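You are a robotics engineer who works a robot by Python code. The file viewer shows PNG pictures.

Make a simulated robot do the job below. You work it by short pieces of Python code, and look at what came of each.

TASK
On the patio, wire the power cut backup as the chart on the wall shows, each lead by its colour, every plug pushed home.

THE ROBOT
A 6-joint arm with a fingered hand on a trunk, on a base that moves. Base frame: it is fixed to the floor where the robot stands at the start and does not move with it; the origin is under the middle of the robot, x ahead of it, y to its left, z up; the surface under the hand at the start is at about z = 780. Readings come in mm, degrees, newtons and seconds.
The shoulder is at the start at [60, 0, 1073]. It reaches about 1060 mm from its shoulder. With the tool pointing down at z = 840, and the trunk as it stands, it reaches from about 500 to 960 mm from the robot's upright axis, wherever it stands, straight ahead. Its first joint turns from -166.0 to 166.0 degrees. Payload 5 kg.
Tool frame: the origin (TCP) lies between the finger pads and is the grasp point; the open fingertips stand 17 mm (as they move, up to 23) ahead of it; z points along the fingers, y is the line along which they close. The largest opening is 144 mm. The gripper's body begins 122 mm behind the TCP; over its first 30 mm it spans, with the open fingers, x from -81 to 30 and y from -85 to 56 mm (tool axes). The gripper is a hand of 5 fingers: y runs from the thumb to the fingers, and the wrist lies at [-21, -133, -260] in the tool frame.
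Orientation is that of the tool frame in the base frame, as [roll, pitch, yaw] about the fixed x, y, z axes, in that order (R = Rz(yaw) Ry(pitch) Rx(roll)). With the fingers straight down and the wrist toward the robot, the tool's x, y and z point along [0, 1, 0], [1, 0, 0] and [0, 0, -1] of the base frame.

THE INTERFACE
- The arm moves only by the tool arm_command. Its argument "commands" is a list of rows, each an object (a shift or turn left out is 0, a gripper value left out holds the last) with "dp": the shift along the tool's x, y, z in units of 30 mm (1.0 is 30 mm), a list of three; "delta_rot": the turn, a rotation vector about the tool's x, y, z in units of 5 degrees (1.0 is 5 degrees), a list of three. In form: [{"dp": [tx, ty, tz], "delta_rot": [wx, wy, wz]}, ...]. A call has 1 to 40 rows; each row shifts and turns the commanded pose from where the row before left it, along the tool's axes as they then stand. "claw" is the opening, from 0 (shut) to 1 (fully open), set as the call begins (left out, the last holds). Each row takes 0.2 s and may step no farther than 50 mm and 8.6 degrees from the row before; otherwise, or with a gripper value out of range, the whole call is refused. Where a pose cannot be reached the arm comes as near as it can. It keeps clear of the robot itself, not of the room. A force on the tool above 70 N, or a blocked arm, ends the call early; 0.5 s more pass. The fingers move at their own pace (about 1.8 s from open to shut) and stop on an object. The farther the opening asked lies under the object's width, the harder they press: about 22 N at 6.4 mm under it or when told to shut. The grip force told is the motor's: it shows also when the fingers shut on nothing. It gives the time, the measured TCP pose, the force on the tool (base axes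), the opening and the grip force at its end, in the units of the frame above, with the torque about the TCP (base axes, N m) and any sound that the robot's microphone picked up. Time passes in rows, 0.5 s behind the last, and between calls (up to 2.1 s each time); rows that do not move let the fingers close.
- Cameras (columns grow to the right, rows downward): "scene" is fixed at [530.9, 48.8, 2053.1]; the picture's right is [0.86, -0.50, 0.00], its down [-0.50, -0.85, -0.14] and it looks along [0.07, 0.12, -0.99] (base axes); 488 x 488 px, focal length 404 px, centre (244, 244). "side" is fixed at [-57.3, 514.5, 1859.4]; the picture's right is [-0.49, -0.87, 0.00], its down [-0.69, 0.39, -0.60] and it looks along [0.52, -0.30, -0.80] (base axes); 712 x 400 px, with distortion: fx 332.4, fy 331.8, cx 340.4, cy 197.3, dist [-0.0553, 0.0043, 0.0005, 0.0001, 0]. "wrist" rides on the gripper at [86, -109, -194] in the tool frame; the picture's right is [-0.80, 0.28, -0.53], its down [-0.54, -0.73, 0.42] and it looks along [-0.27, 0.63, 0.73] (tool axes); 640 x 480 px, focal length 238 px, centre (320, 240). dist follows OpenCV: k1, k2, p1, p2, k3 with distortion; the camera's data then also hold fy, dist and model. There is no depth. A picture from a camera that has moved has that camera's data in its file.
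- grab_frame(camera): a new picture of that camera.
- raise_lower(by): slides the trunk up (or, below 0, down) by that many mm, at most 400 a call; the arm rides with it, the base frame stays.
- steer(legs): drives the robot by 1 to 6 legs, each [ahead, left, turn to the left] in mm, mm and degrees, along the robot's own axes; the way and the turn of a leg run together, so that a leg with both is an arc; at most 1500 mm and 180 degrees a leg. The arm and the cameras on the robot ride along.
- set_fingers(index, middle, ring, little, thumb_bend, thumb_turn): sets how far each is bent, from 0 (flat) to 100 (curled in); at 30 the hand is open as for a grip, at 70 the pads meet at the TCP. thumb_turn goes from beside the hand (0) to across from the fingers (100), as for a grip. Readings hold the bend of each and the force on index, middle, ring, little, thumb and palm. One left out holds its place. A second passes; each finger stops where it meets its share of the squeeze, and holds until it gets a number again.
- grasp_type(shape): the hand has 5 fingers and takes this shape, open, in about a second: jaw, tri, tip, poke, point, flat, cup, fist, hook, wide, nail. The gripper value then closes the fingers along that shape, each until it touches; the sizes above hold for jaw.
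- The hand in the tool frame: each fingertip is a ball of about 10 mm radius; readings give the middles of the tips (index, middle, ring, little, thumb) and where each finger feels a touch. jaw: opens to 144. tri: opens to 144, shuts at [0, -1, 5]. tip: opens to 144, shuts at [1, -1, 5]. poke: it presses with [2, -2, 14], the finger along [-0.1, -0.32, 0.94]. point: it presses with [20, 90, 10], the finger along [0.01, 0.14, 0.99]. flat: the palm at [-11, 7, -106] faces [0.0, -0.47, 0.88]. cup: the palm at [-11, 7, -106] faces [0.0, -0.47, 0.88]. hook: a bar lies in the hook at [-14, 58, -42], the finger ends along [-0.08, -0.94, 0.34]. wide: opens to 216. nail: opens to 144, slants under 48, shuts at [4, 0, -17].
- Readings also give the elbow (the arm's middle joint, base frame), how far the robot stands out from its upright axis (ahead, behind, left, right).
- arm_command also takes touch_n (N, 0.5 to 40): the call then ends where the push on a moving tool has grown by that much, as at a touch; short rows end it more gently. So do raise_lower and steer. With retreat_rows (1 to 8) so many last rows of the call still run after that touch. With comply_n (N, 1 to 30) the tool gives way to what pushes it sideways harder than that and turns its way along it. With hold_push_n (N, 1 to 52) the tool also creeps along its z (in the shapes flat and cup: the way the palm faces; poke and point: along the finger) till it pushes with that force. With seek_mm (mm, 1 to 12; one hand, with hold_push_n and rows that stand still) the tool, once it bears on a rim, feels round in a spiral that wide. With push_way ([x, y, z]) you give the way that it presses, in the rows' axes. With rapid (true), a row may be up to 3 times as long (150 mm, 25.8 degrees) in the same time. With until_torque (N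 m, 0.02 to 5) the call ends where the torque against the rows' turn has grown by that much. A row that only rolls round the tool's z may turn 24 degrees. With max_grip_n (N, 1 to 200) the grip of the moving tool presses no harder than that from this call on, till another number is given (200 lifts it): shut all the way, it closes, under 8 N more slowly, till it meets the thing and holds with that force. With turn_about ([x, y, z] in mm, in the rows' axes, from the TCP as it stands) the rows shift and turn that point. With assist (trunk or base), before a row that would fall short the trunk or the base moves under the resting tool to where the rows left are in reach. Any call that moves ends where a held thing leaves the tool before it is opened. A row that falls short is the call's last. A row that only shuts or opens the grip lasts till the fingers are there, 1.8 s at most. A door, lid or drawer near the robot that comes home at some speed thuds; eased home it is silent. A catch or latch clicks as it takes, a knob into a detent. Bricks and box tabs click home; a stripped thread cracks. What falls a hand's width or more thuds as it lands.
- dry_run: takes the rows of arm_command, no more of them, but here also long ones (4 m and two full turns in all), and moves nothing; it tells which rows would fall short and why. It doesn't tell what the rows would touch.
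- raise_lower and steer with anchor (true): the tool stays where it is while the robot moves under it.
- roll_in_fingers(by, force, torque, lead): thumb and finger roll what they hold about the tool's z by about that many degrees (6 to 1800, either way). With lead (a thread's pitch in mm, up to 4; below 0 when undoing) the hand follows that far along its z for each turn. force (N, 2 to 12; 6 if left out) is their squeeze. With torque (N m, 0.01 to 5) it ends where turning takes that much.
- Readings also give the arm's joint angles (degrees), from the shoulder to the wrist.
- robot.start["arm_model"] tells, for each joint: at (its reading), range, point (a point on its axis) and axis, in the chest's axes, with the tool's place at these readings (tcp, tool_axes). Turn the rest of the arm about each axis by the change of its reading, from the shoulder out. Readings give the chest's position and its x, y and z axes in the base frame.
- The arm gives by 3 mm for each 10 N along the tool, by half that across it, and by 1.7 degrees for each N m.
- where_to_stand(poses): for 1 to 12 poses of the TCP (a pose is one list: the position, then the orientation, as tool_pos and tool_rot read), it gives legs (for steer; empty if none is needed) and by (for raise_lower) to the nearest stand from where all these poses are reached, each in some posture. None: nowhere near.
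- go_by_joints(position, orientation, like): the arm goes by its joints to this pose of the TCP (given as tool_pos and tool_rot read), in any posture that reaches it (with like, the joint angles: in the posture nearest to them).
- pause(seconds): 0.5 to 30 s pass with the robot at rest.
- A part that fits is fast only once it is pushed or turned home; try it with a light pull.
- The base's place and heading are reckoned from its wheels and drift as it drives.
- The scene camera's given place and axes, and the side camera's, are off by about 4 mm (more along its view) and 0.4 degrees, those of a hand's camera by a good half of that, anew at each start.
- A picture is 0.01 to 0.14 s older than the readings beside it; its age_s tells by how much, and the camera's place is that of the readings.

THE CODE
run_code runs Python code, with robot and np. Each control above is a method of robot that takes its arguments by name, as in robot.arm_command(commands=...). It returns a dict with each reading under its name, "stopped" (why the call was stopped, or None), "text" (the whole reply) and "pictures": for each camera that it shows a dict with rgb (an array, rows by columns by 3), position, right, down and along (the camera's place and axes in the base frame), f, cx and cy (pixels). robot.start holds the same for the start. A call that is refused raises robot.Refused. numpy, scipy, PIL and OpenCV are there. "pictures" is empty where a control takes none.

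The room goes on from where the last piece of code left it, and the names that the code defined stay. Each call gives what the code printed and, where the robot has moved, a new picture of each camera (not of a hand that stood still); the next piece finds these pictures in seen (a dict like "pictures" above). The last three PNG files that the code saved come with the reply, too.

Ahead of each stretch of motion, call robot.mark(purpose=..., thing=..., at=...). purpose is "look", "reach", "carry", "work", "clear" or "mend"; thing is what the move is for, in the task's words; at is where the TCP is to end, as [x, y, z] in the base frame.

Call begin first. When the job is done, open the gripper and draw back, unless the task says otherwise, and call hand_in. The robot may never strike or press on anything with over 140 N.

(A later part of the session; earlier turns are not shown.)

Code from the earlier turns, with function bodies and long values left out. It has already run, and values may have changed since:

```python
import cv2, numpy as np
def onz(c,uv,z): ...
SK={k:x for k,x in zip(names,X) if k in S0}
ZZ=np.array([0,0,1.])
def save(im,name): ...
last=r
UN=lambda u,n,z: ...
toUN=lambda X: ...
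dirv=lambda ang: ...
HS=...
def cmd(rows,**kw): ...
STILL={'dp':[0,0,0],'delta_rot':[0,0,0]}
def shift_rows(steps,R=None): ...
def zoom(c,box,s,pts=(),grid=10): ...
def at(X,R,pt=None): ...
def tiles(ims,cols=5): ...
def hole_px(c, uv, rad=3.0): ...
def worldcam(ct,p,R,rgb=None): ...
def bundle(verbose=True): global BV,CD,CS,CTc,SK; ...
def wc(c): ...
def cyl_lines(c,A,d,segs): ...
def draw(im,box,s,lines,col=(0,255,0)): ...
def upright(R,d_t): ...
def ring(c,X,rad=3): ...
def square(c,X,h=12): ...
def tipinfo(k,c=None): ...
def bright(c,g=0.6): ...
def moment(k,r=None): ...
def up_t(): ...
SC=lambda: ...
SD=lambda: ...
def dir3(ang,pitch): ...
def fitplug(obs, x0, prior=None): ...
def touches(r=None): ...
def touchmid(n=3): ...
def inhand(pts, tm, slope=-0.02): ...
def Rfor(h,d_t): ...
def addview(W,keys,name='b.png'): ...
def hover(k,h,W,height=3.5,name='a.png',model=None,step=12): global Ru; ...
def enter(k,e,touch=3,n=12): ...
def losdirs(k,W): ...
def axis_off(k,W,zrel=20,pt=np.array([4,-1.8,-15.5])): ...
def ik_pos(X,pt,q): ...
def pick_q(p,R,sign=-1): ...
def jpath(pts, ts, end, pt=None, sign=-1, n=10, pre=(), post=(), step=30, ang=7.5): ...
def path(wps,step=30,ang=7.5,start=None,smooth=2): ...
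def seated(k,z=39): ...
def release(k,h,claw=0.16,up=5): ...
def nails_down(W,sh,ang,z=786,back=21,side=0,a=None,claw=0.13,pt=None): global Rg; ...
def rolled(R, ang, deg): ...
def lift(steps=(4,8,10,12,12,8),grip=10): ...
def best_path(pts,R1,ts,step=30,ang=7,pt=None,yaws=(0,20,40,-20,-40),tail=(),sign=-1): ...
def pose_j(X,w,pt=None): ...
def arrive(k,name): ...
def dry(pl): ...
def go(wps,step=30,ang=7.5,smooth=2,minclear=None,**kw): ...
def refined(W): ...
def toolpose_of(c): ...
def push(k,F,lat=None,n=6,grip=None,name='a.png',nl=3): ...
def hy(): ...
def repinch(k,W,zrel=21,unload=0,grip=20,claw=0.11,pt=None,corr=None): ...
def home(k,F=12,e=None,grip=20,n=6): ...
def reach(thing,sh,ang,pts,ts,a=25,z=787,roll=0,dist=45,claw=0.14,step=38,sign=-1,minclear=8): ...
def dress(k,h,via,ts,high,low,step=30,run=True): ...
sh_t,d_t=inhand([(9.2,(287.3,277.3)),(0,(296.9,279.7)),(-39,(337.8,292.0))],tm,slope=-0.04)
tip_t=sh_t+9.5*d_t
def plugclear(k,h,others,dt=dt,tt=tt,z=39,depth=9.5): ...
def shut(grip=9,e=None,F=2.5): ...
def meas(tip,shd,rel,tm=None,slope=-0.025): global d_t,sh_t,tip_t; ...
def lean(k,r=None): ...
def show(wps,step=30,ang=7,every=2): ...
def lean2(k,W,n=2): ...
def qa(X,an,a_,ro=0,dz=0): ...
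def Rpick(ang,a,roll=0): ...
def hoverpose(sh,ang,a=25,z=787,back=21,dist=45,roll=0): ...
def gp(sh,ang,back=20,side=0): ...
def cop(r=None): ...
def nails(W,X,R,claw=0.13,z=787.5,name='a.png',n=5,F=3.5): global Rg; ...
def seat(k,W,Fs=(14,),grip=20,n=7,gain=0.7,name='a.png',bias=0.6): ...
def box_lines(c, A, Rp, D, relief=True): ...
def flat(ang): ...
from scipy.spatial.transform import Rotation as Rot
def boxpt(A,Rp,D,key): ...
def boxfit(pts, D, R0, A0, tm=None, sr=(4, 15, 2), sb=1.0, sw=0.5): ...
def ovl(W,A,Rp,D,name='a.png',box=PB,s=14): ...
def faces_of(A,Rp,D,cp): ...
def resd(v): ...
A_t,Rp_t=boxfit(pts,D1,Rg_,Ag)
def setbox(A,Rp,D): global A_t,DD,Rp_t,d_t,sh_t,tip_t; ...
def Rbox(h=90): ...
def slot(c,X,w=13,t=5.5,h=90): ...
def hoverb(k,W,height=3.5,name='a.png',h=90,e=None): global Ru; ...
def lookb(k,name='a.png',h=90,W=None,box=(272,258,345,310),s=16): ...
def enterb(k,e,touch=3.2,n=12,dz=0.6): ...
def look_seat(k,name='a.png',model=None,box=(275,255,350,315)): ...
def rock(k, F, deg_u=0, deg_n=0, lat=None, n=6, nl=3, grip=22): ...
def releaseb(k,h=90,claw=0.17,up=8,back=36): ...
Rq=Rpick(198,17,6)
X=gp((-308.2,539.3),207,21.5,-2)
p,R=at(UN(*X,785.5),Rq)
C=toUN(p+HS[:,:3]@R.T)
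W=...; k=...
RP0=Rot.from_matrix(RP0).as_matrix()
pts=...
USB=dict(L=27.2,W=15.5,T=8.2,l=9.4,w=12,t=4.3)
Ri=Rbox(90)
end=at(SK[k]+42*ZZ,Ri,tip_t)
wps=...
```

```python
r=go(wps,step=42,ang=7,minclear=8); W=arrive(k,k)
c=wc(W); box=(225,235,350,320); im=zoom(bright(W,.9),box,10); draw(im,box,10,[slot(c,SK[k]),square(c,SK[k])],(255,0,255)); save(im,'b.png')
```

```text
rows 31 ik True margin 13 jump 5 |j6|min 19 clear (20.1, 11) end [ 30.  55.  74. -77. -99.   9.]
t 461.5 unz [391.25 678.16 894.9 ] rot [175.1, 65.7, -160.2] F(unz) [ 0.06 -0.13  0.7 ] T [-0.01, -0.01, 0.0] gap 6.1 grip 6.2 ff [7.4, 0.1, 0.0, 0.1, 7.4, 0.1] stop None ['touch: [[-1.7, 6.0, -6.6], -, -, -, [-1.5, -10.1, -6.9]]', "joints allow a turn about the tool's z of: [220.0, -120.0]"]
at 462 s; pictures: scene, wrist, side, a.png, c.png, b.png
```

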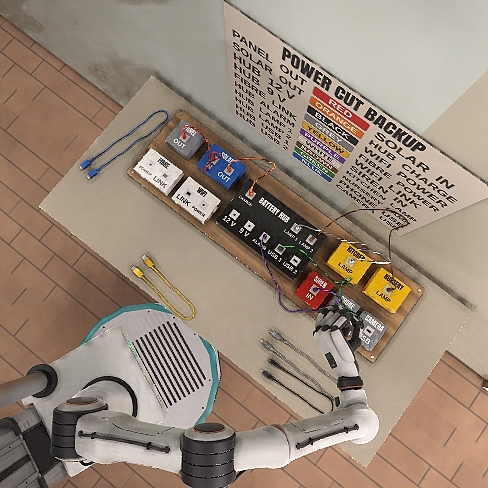

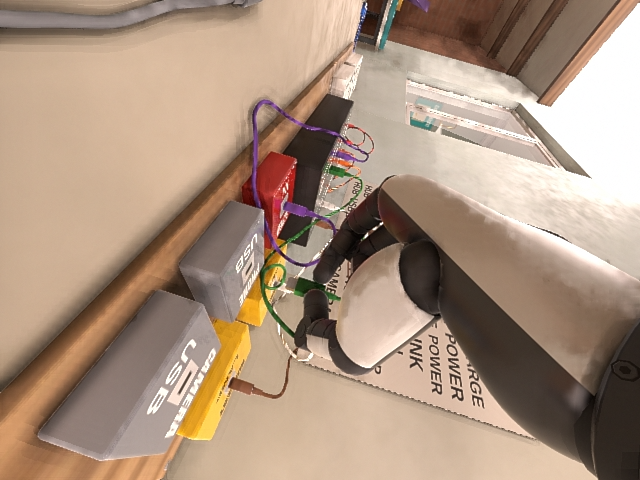

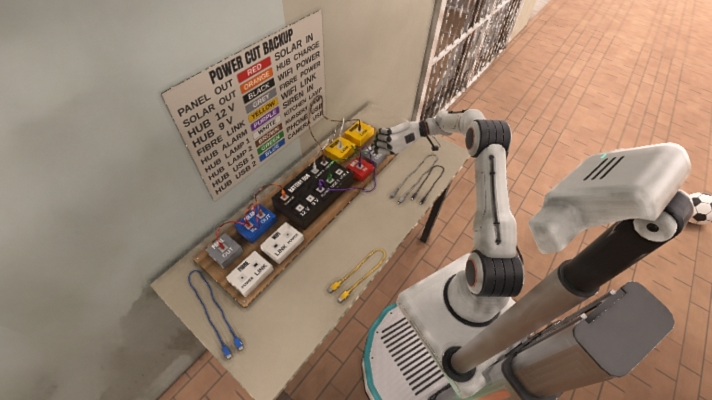

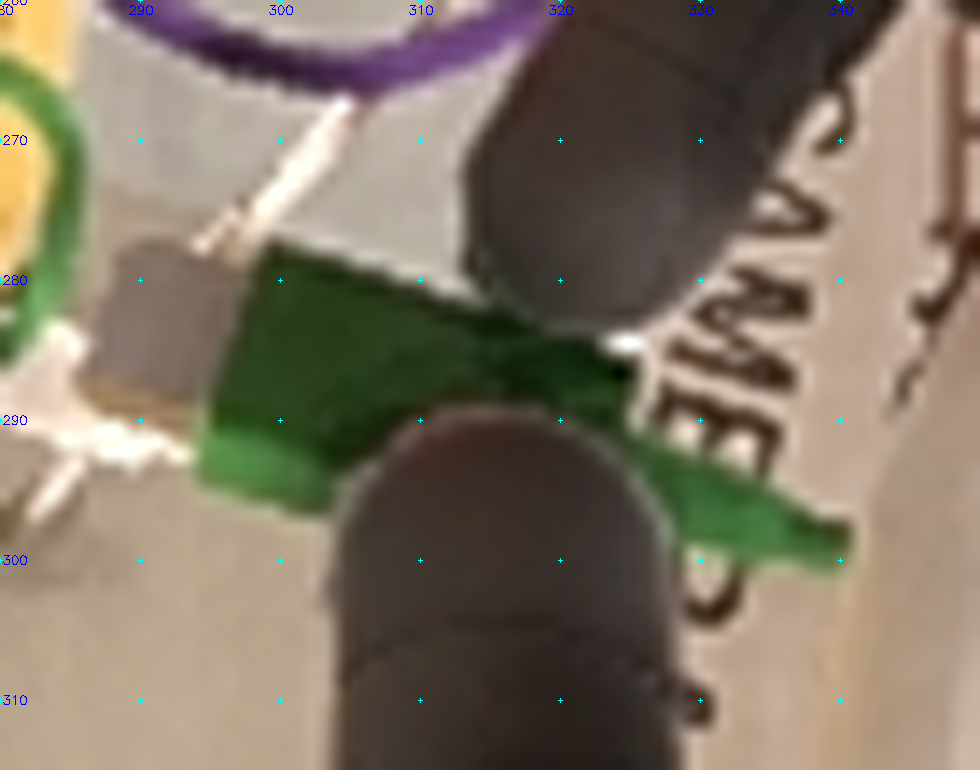

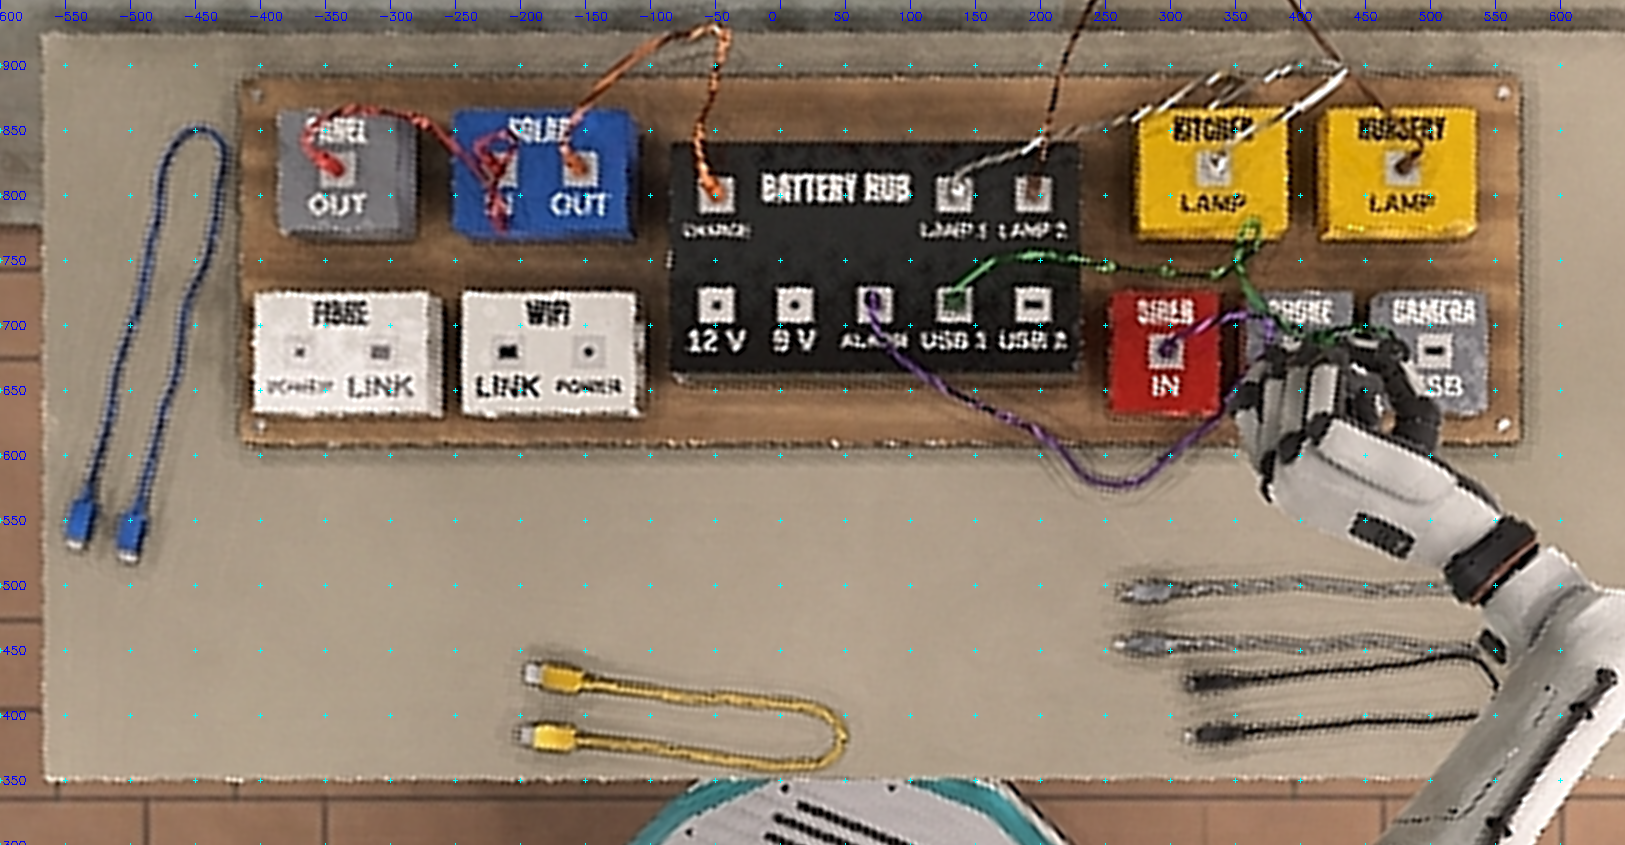

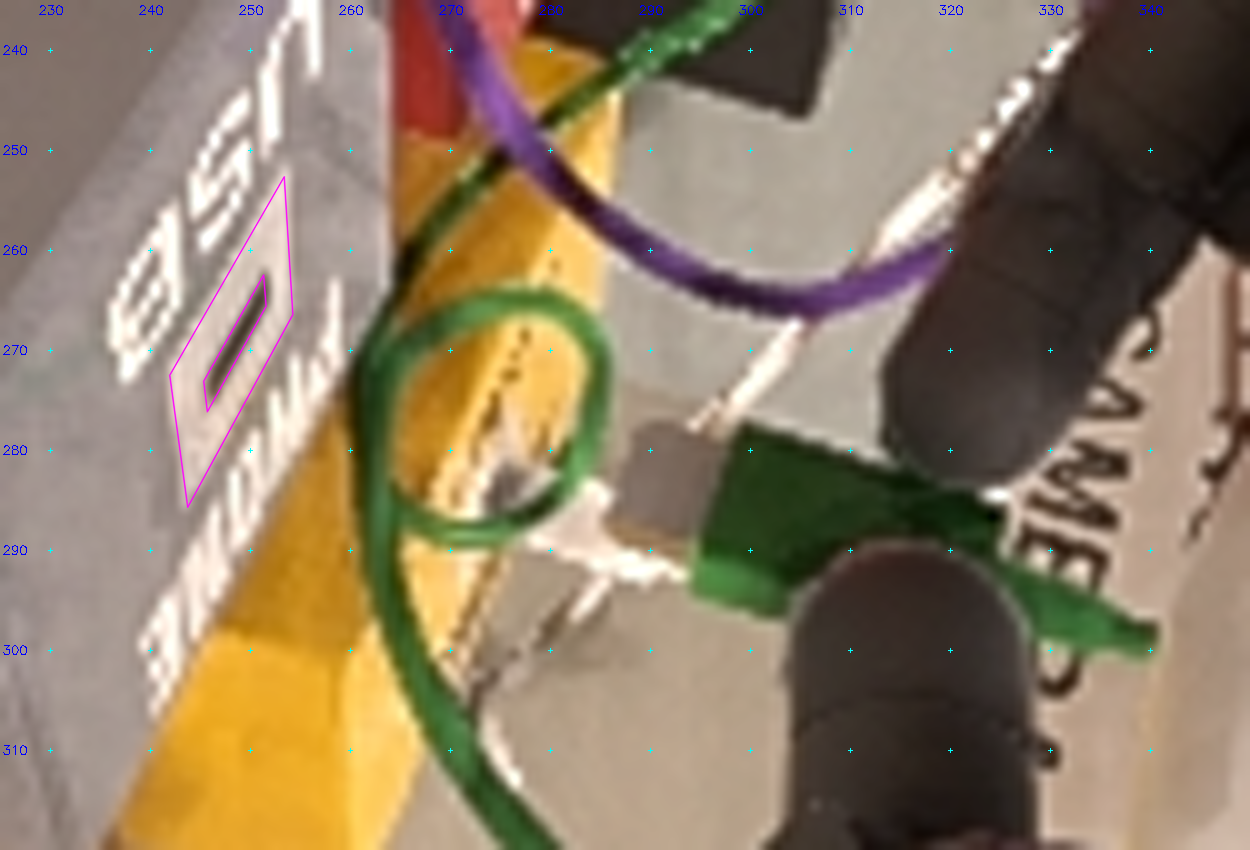

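```python
pts=[(('tip',-1,1),(289.5,276.7)),(('tip',1,1),(285.3,286.8)),(('front',-1,1),(299,276.9)),(('front',1,1),(294.4,290.4)),(('front',1,-1),(293.7,294.3)),(('rear',-1,1),(325.7,286.2)),(('rel',0,0),(336,297.8))]
setbox(*boxfit(pts,USB,Rp_t,A_t,sr=(3,8,1.5)),USB); ovl(W,A_t,Rp_t,USB,'c.png')
print('cmd-meas',toUN(end[0]-toolpose_of(W)[0]))
Wh=hoverb(k,W,4)
```

```text
A [18.58 -2.9   3.31] d [ 0.91 -0.03  0.42] pitch 24.8 w [ 0.   -1.   -0.08] drot [0.98 0.11 0.13] sig [0.37 0.48 0.88 1.99 1.8  0.99] grip in plug [-22.56  -0.08   0.68] 
res [-0.28 -0.27 -0.35  0.04  0.9   0.14 -0.24 -0.1  -0.44  1.02  1.35 -1.97 -0.85  0.86 -0.17  0.68  0.33  0.01  0.09]
cmd-meas [-1.45  2.83  1.93]
rows 5 ik True margin 59 jump 1 |j6|min 99 clear (23.7, 1) end [ 30.  59.  72. -77. -99.   7.]
t 462.9 unz [390.12 679.36 857.5 ] rot [176.4, 64.9, -157.5] F(unz) [-0.98 -0.58  0.  ] T [0.01, 0.0, -0.02] gap 6.2 grip 6.4 ff [6.8, 0.1, 0.1, 0.0, 6.7, 0.0] stop None ['touch: [[-2.3, 5.6, -7.1], -, -, -, [-1.8, -10.1, -6.5]]', "joints allow a turn about the tool's z of: [220.0, -120.0]"]
tip-hole [1.18 0.44 3.99] [ 0.01 -0.   -1.  ] [1.   0.   0.01]
at 463 s; pictures: scene, wrist, side, c.png, b.png, a.png
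```

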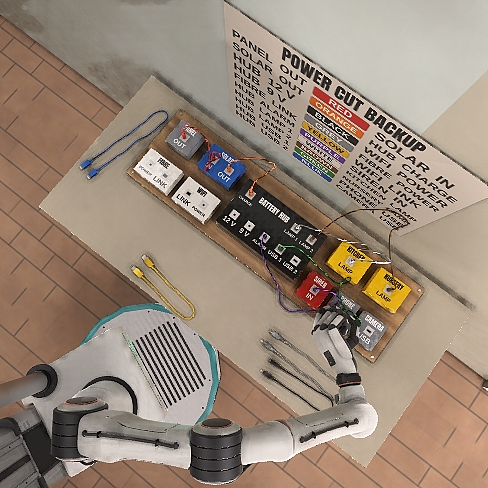

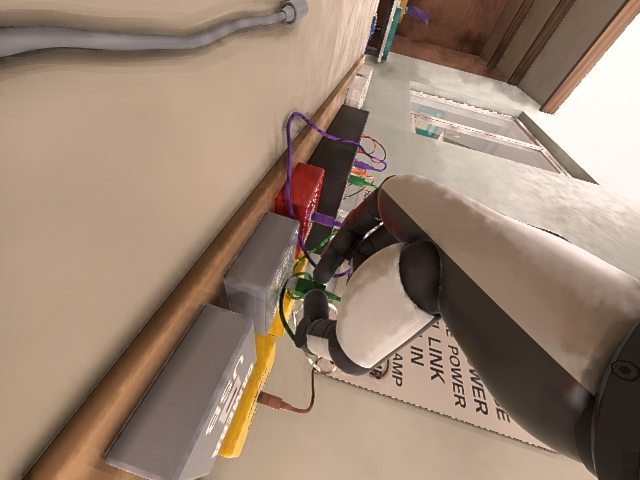

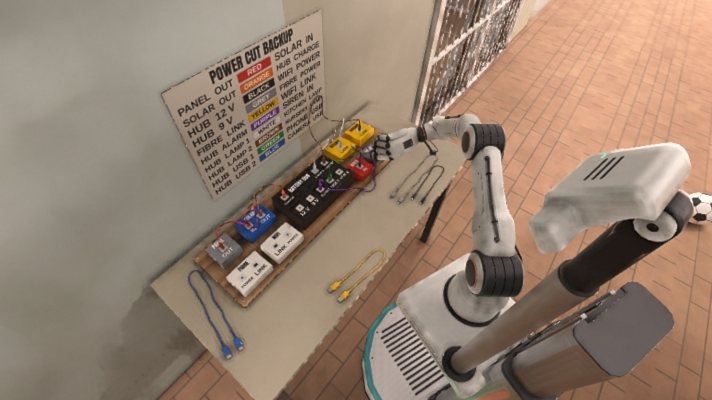

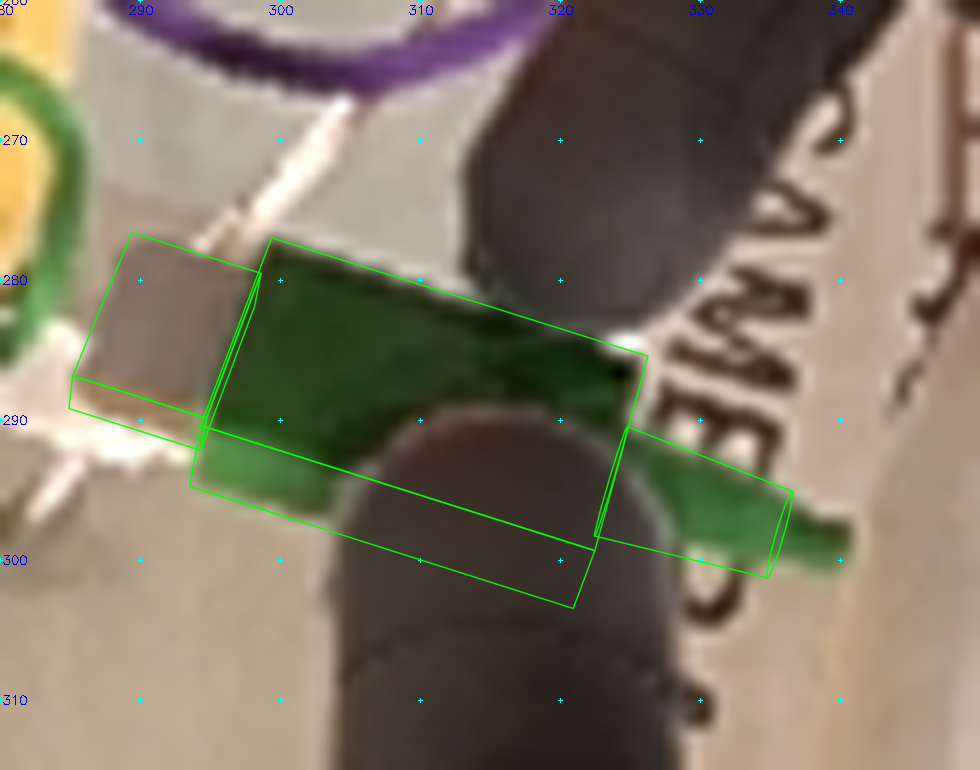

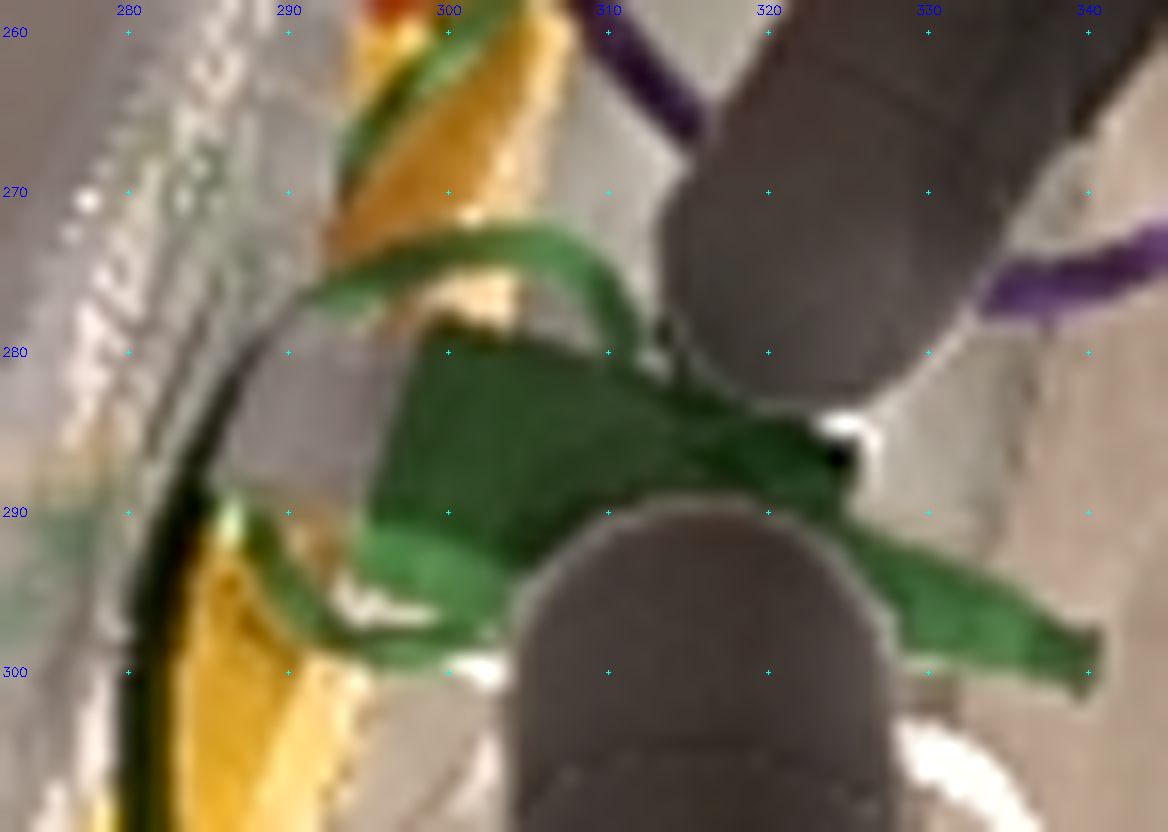

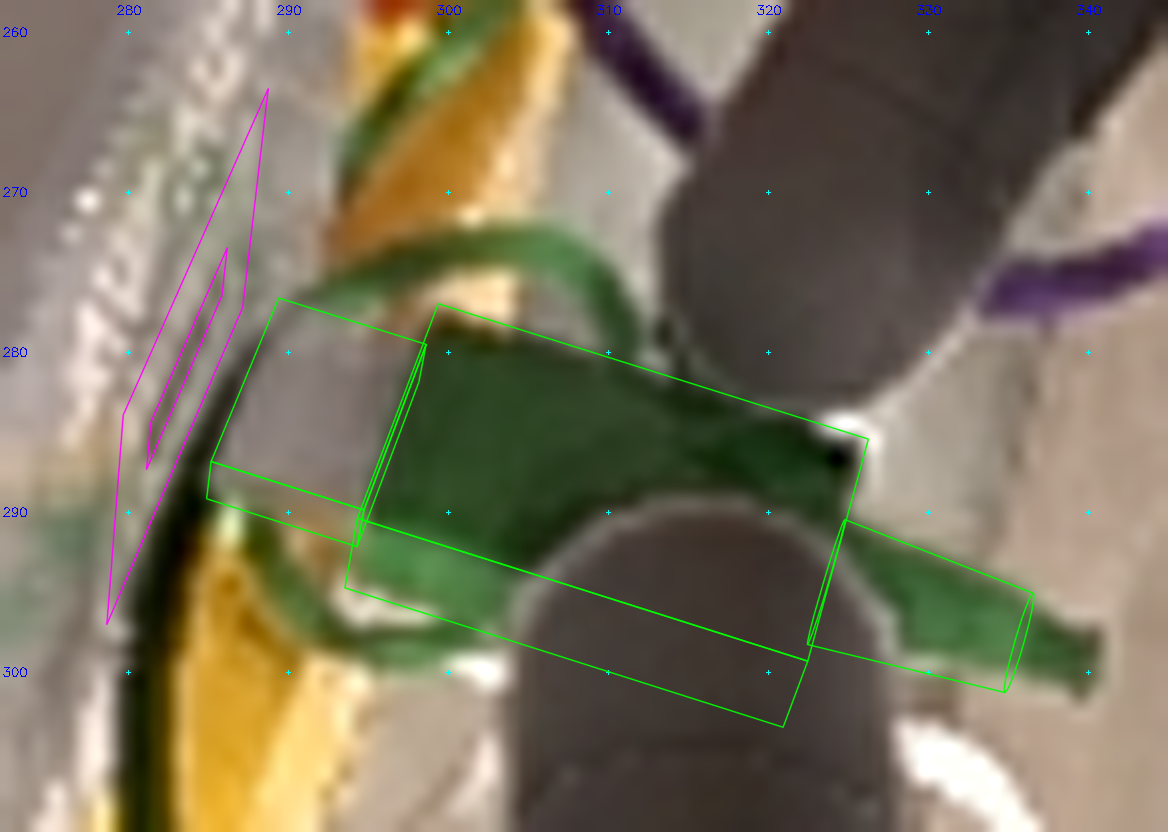

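```python
c=wc(Wh); print([toUN(onz(c,uv,829.3)-SK[k]).round(1).tolist() for uv in ((286.5,282.5),(283.5,289),(281.3,297),(281,308))])
W=enterb(k,UN(-1.1,-0.2,0),dz=1.0)
```

```text
[[-1.2, 4.3, 2.7], [7.4, 2.8, 2.7], [12.3, 9.7, 2.7], [9.5, 38.6, 2.7]]
t 465.6 unz [388.18 679.91 851.3 ] rot [176.4, 64.9, -157.5] F(unz) [ 1.08 -0.54  0.1 ] T [-0.07, -0.04, 0.0] gap 6.2 grip 9.6 ff [10.9, 0.1, 0.1, 0.0, 11.5, 0.0] stop stopped in row 11: the force on the tool changed by as much as was asked; the commanded pose now lies on the row's line, as far along as the tool got ['touch: [[-2.2, 5.5, -7.0], -, -, -, [-3.0, -9.6, -7.0]]', "joints allow a turn about the tool's z of: [220.0, -120.0]", "stopped in row 11: the force on the tool changed by as much as was asked; the commanded pose now lies on the row's line, as far along as the tool got"]
tip-hole [-0.99  0.21 -3.31] [ 0.01 -0.01 -1.  ] [1.   0.   0.01]
at 466 s; pictures: scene, wrist, side, b.png, a.png
```

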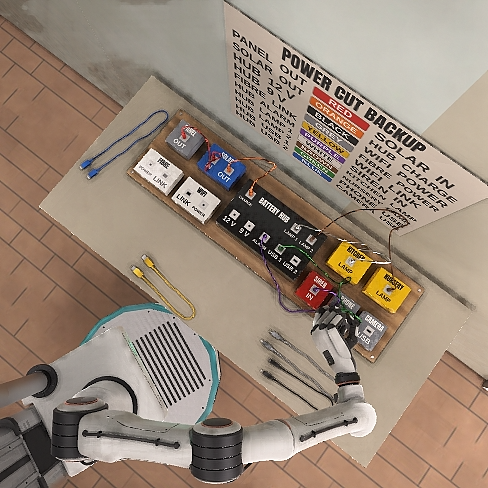

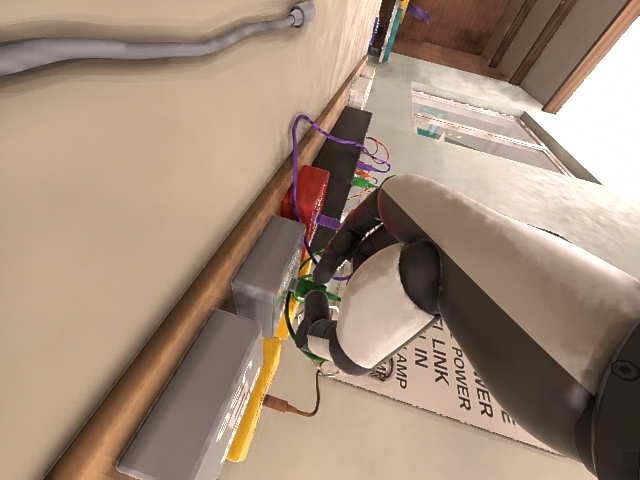

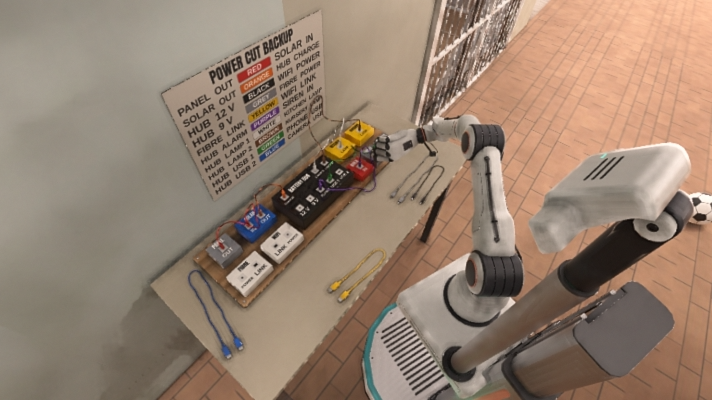

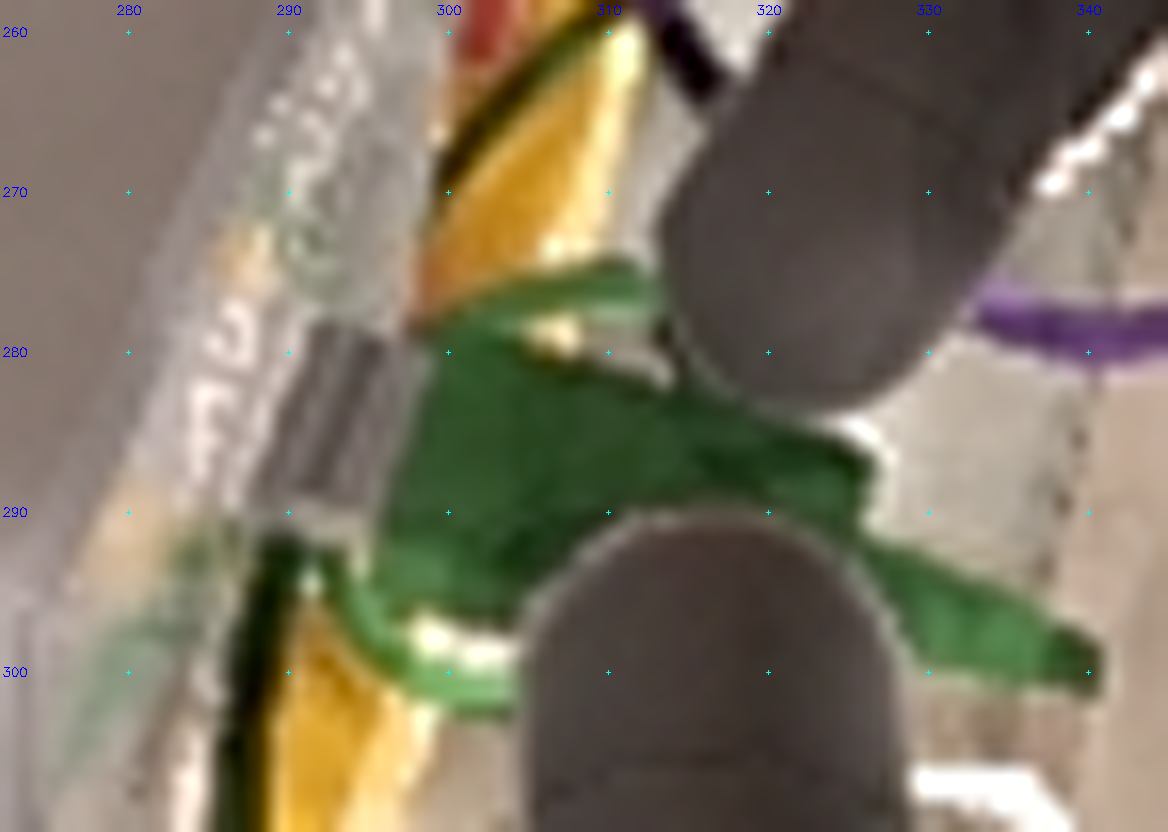

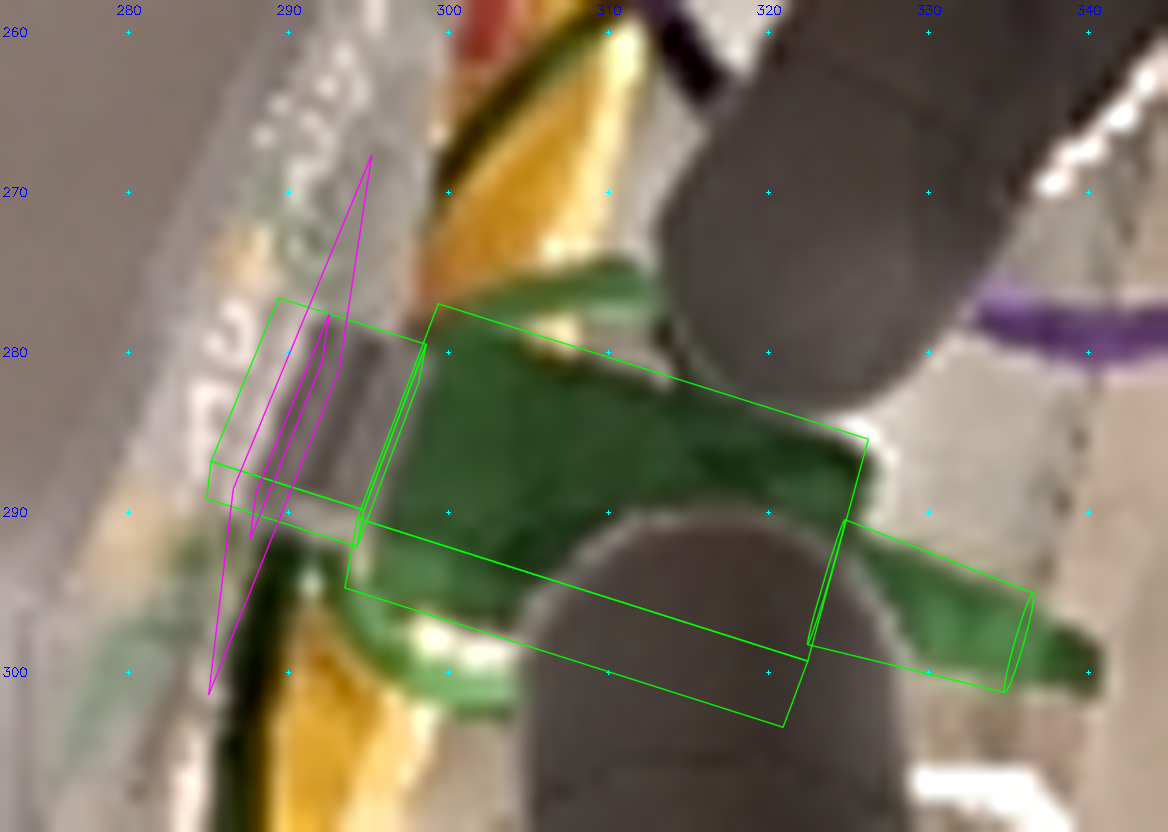

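```python
print(lean2(k,W,1))
W=rock(k,13,3,0,UN(1.0,0,0),n=6,nl=4)
```

```text
[-1.27 -0.06 29.66]
t 467.3 unz [389.49 677.78 842.6 ] rot [169.3, 64.6, -163.9] F(unz) [-0.59 -0.41  5.  ] T [-0.01, 0.01, 0.0] gap 5.6 grip 21.4 ff [19.3, 0.0, 0.0, 0.1, 17.7, 0.1] stop None ['mean force: [-0.66, 0.37, 5.78]', 'touch: [[-3.1, 5.5, -6.9], -, -, -, [-3.3, -9.7, -7.0]]', "joints allow a turn about the tool's z of: [220.0, -120.0]"]
lean [ 1.09 -2.02 20.5 ] [4.3, 12.9, -15.3] [1.8, -16.6, -18.8]
at 467 s; pictures: scene, wrist, side, a.png
```

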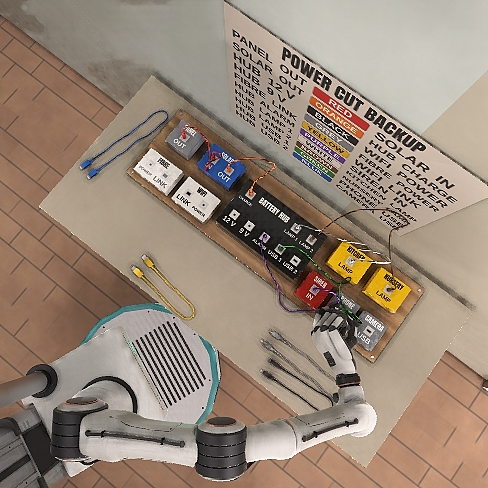

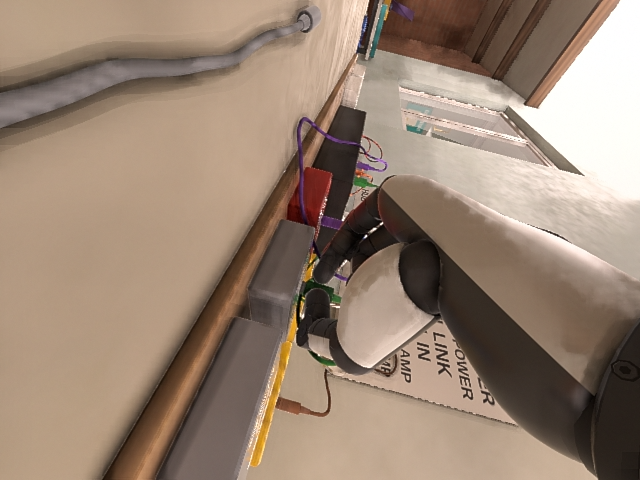

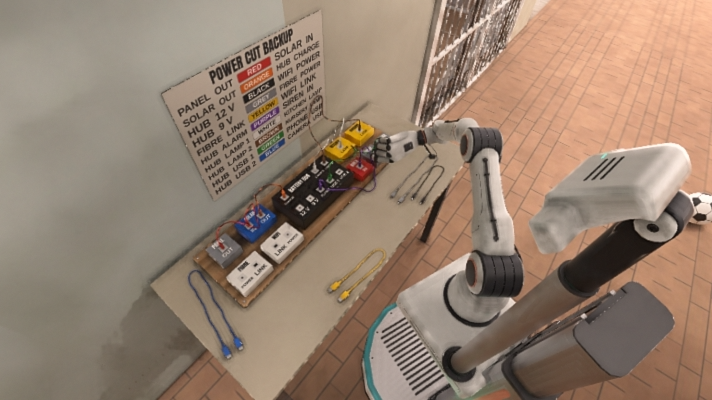

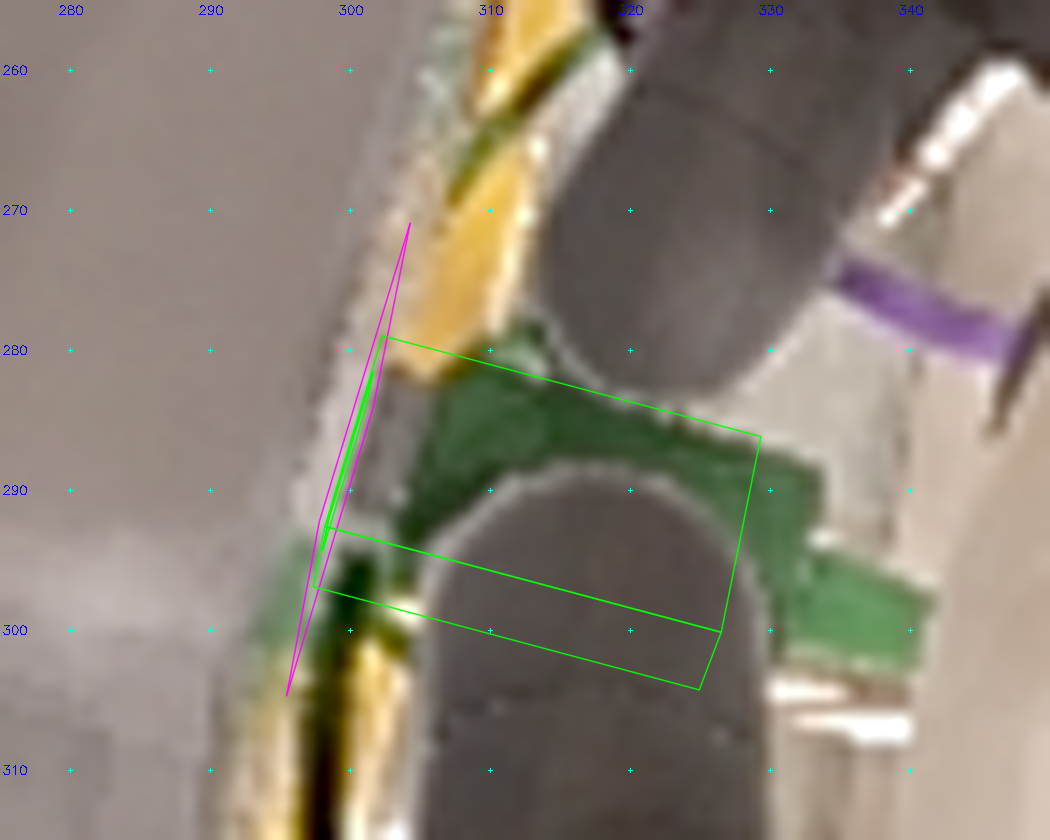

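```python
PAD=np.array([5,-0.5,-16.0])
def padgrip(k,W,zrel=24,unload=2,claw=0.15,corr=None):
    e=axis_off(k,W,zrel,PAD)+(0 if corr is None else corr); eh=e*[1,1,0]; ez=e[2]+unload; print('regrip',toUN(e))
    cmd(shift_rows([0.25*ez*ZZ,0.3*ez*ZZ+0.1*eh,0.3*ez*ZZ+0.4*eh,0.15*ez*ZZ+0.5*eh]),claw=claw)
    W=look_seat(k,'b.png'); lo=axis_off(k,W,zrel,PAD)+(0 if corr is None else corr); print('left over',toUN(lo))
    cmd(shift_rows([0.35*lo]*2)+[STILL]*2,claw=0.0,max_grip_n=22); W=look_seat(k,'c.png'); print('lean',lean2(k,W,1)); return W
W=padgrip(k,W,24,2,corr=UN(0.3,0,0))
```

```text
regrip [ 0.25 13.79  6.96]
t 468.8 unz [388.97 692.19 848.6 ] rot [168.5, 64.8, -164.5] F(unz) [ 0.15 -0.17 -0.1 ] T [-0.01, 0.01, 0.03] gap 23.3 grip 0.1 ff [0.0, 0.0, 0.0, 0.0, 0.0, 0.0] stop None ["joints allow a turn about the tool's z of: [220.0, -120.0]"]
left over [ 0.34 -1.4   0.54]
t 470.9 unz [390.33 692.62 849.  ] rot [168.5, 64.8, -164.6] F(unz) [-1.27  1.69  0.4 ] T [0.03, 0.04, -0.02] gap 10.8 grip 21.9 ff [19.3, 0.0, 0.0, 0.0, 18.7, 0.0] stop None ['mean force: [0.52, 0.74, 0.48]', 'touch: [[3.7, 7.5, -17.2], -, -, -, [3.3, -9.1, -17.8]]', "joints allow a turn about the tool's z of: [220.0, -120.0]"]
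lean [ 1.    0.91 25.91]
at 471 s; pictures: scene, wrist, side, b.png, c.png
```

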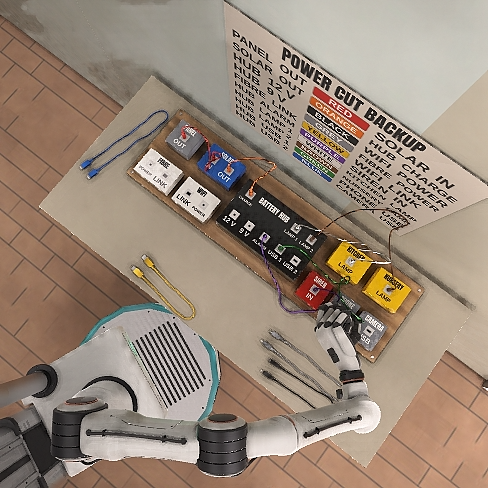

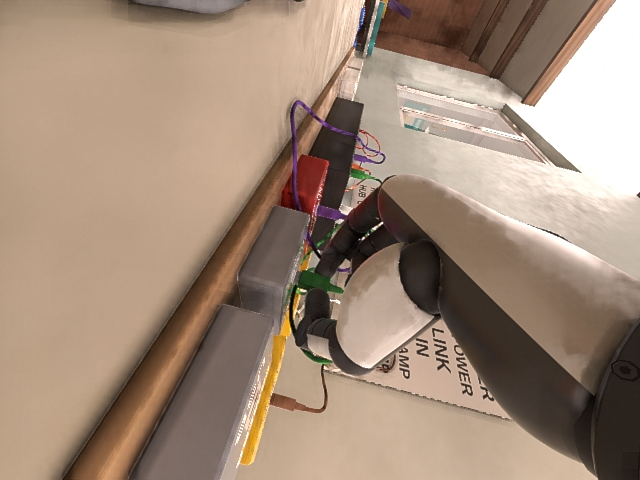

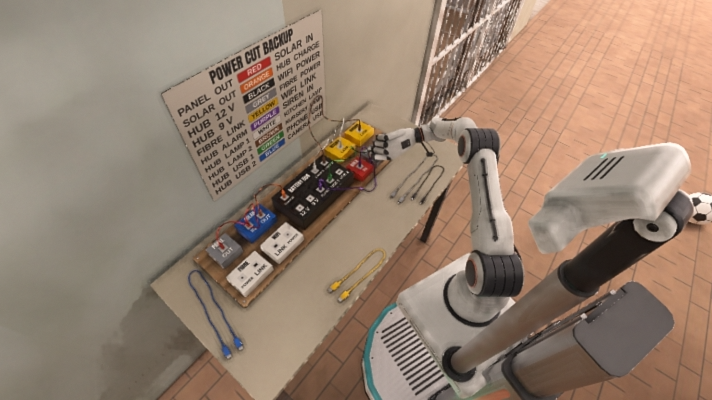

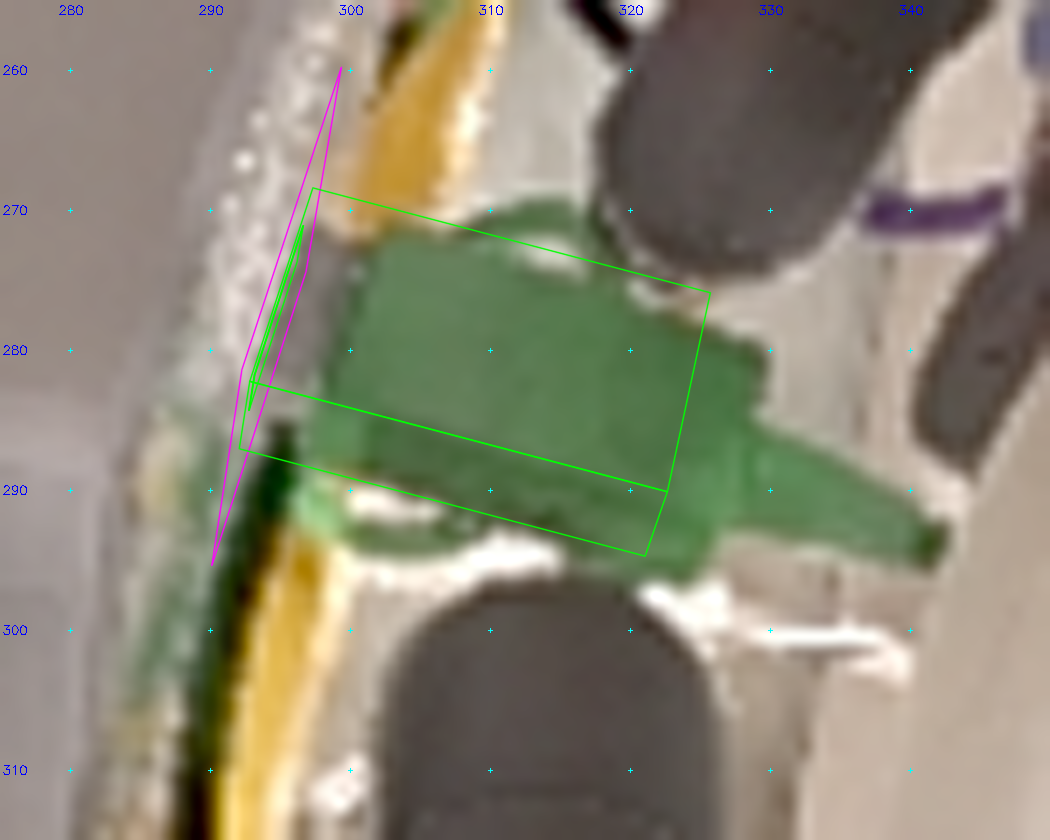

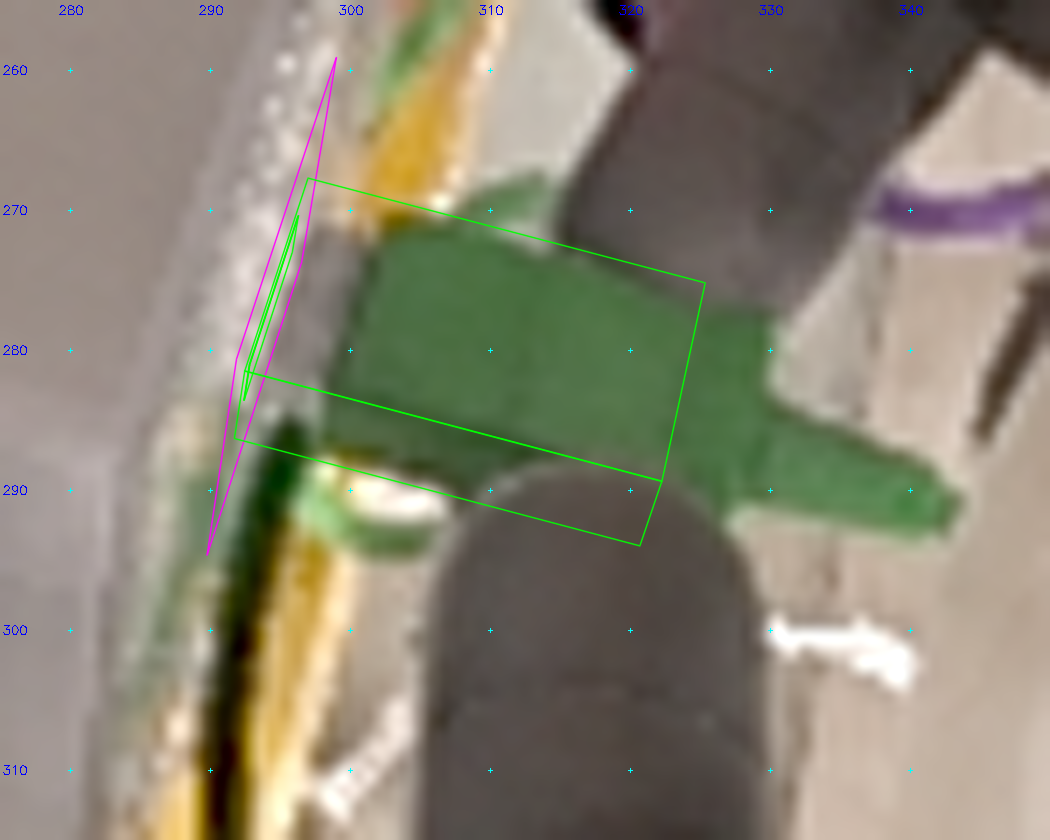

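```python
W=push(k,16,UN(0.4,-0.3,0),n=8,nl=3,grip=22); print(lean2(k,W,1))
```

```text
t 472.9 unz [389.46 692.32 840.5 ] rot [169.0, 64.7, -164.1] F(unz) [-5.39  1.06 15.  ] T [-0.08, 0.26, -0.05] gap 11.2 grip 21.2 ff [22.8, 0.0, 0.0, 0.0, 17.1, 0.0] stop None ['mean force: [-1.07, 4.4, 13.34]', 'touch: [[4.1, 7.9, -17.2], -, -, -, [0.7, -7.2, -18.9]]', "joints allow a turn about the tool's z of: [220.0, -120.0]", 'heard: snap']
tip [ -0.5   12.93 -13.94] F along h,y [1.46 5.3 ] mean [0.96 4.43] SNAP
[-0.42  0.31 19.29]
at 473 s; pictures: scene, wrist, side, a.png
```

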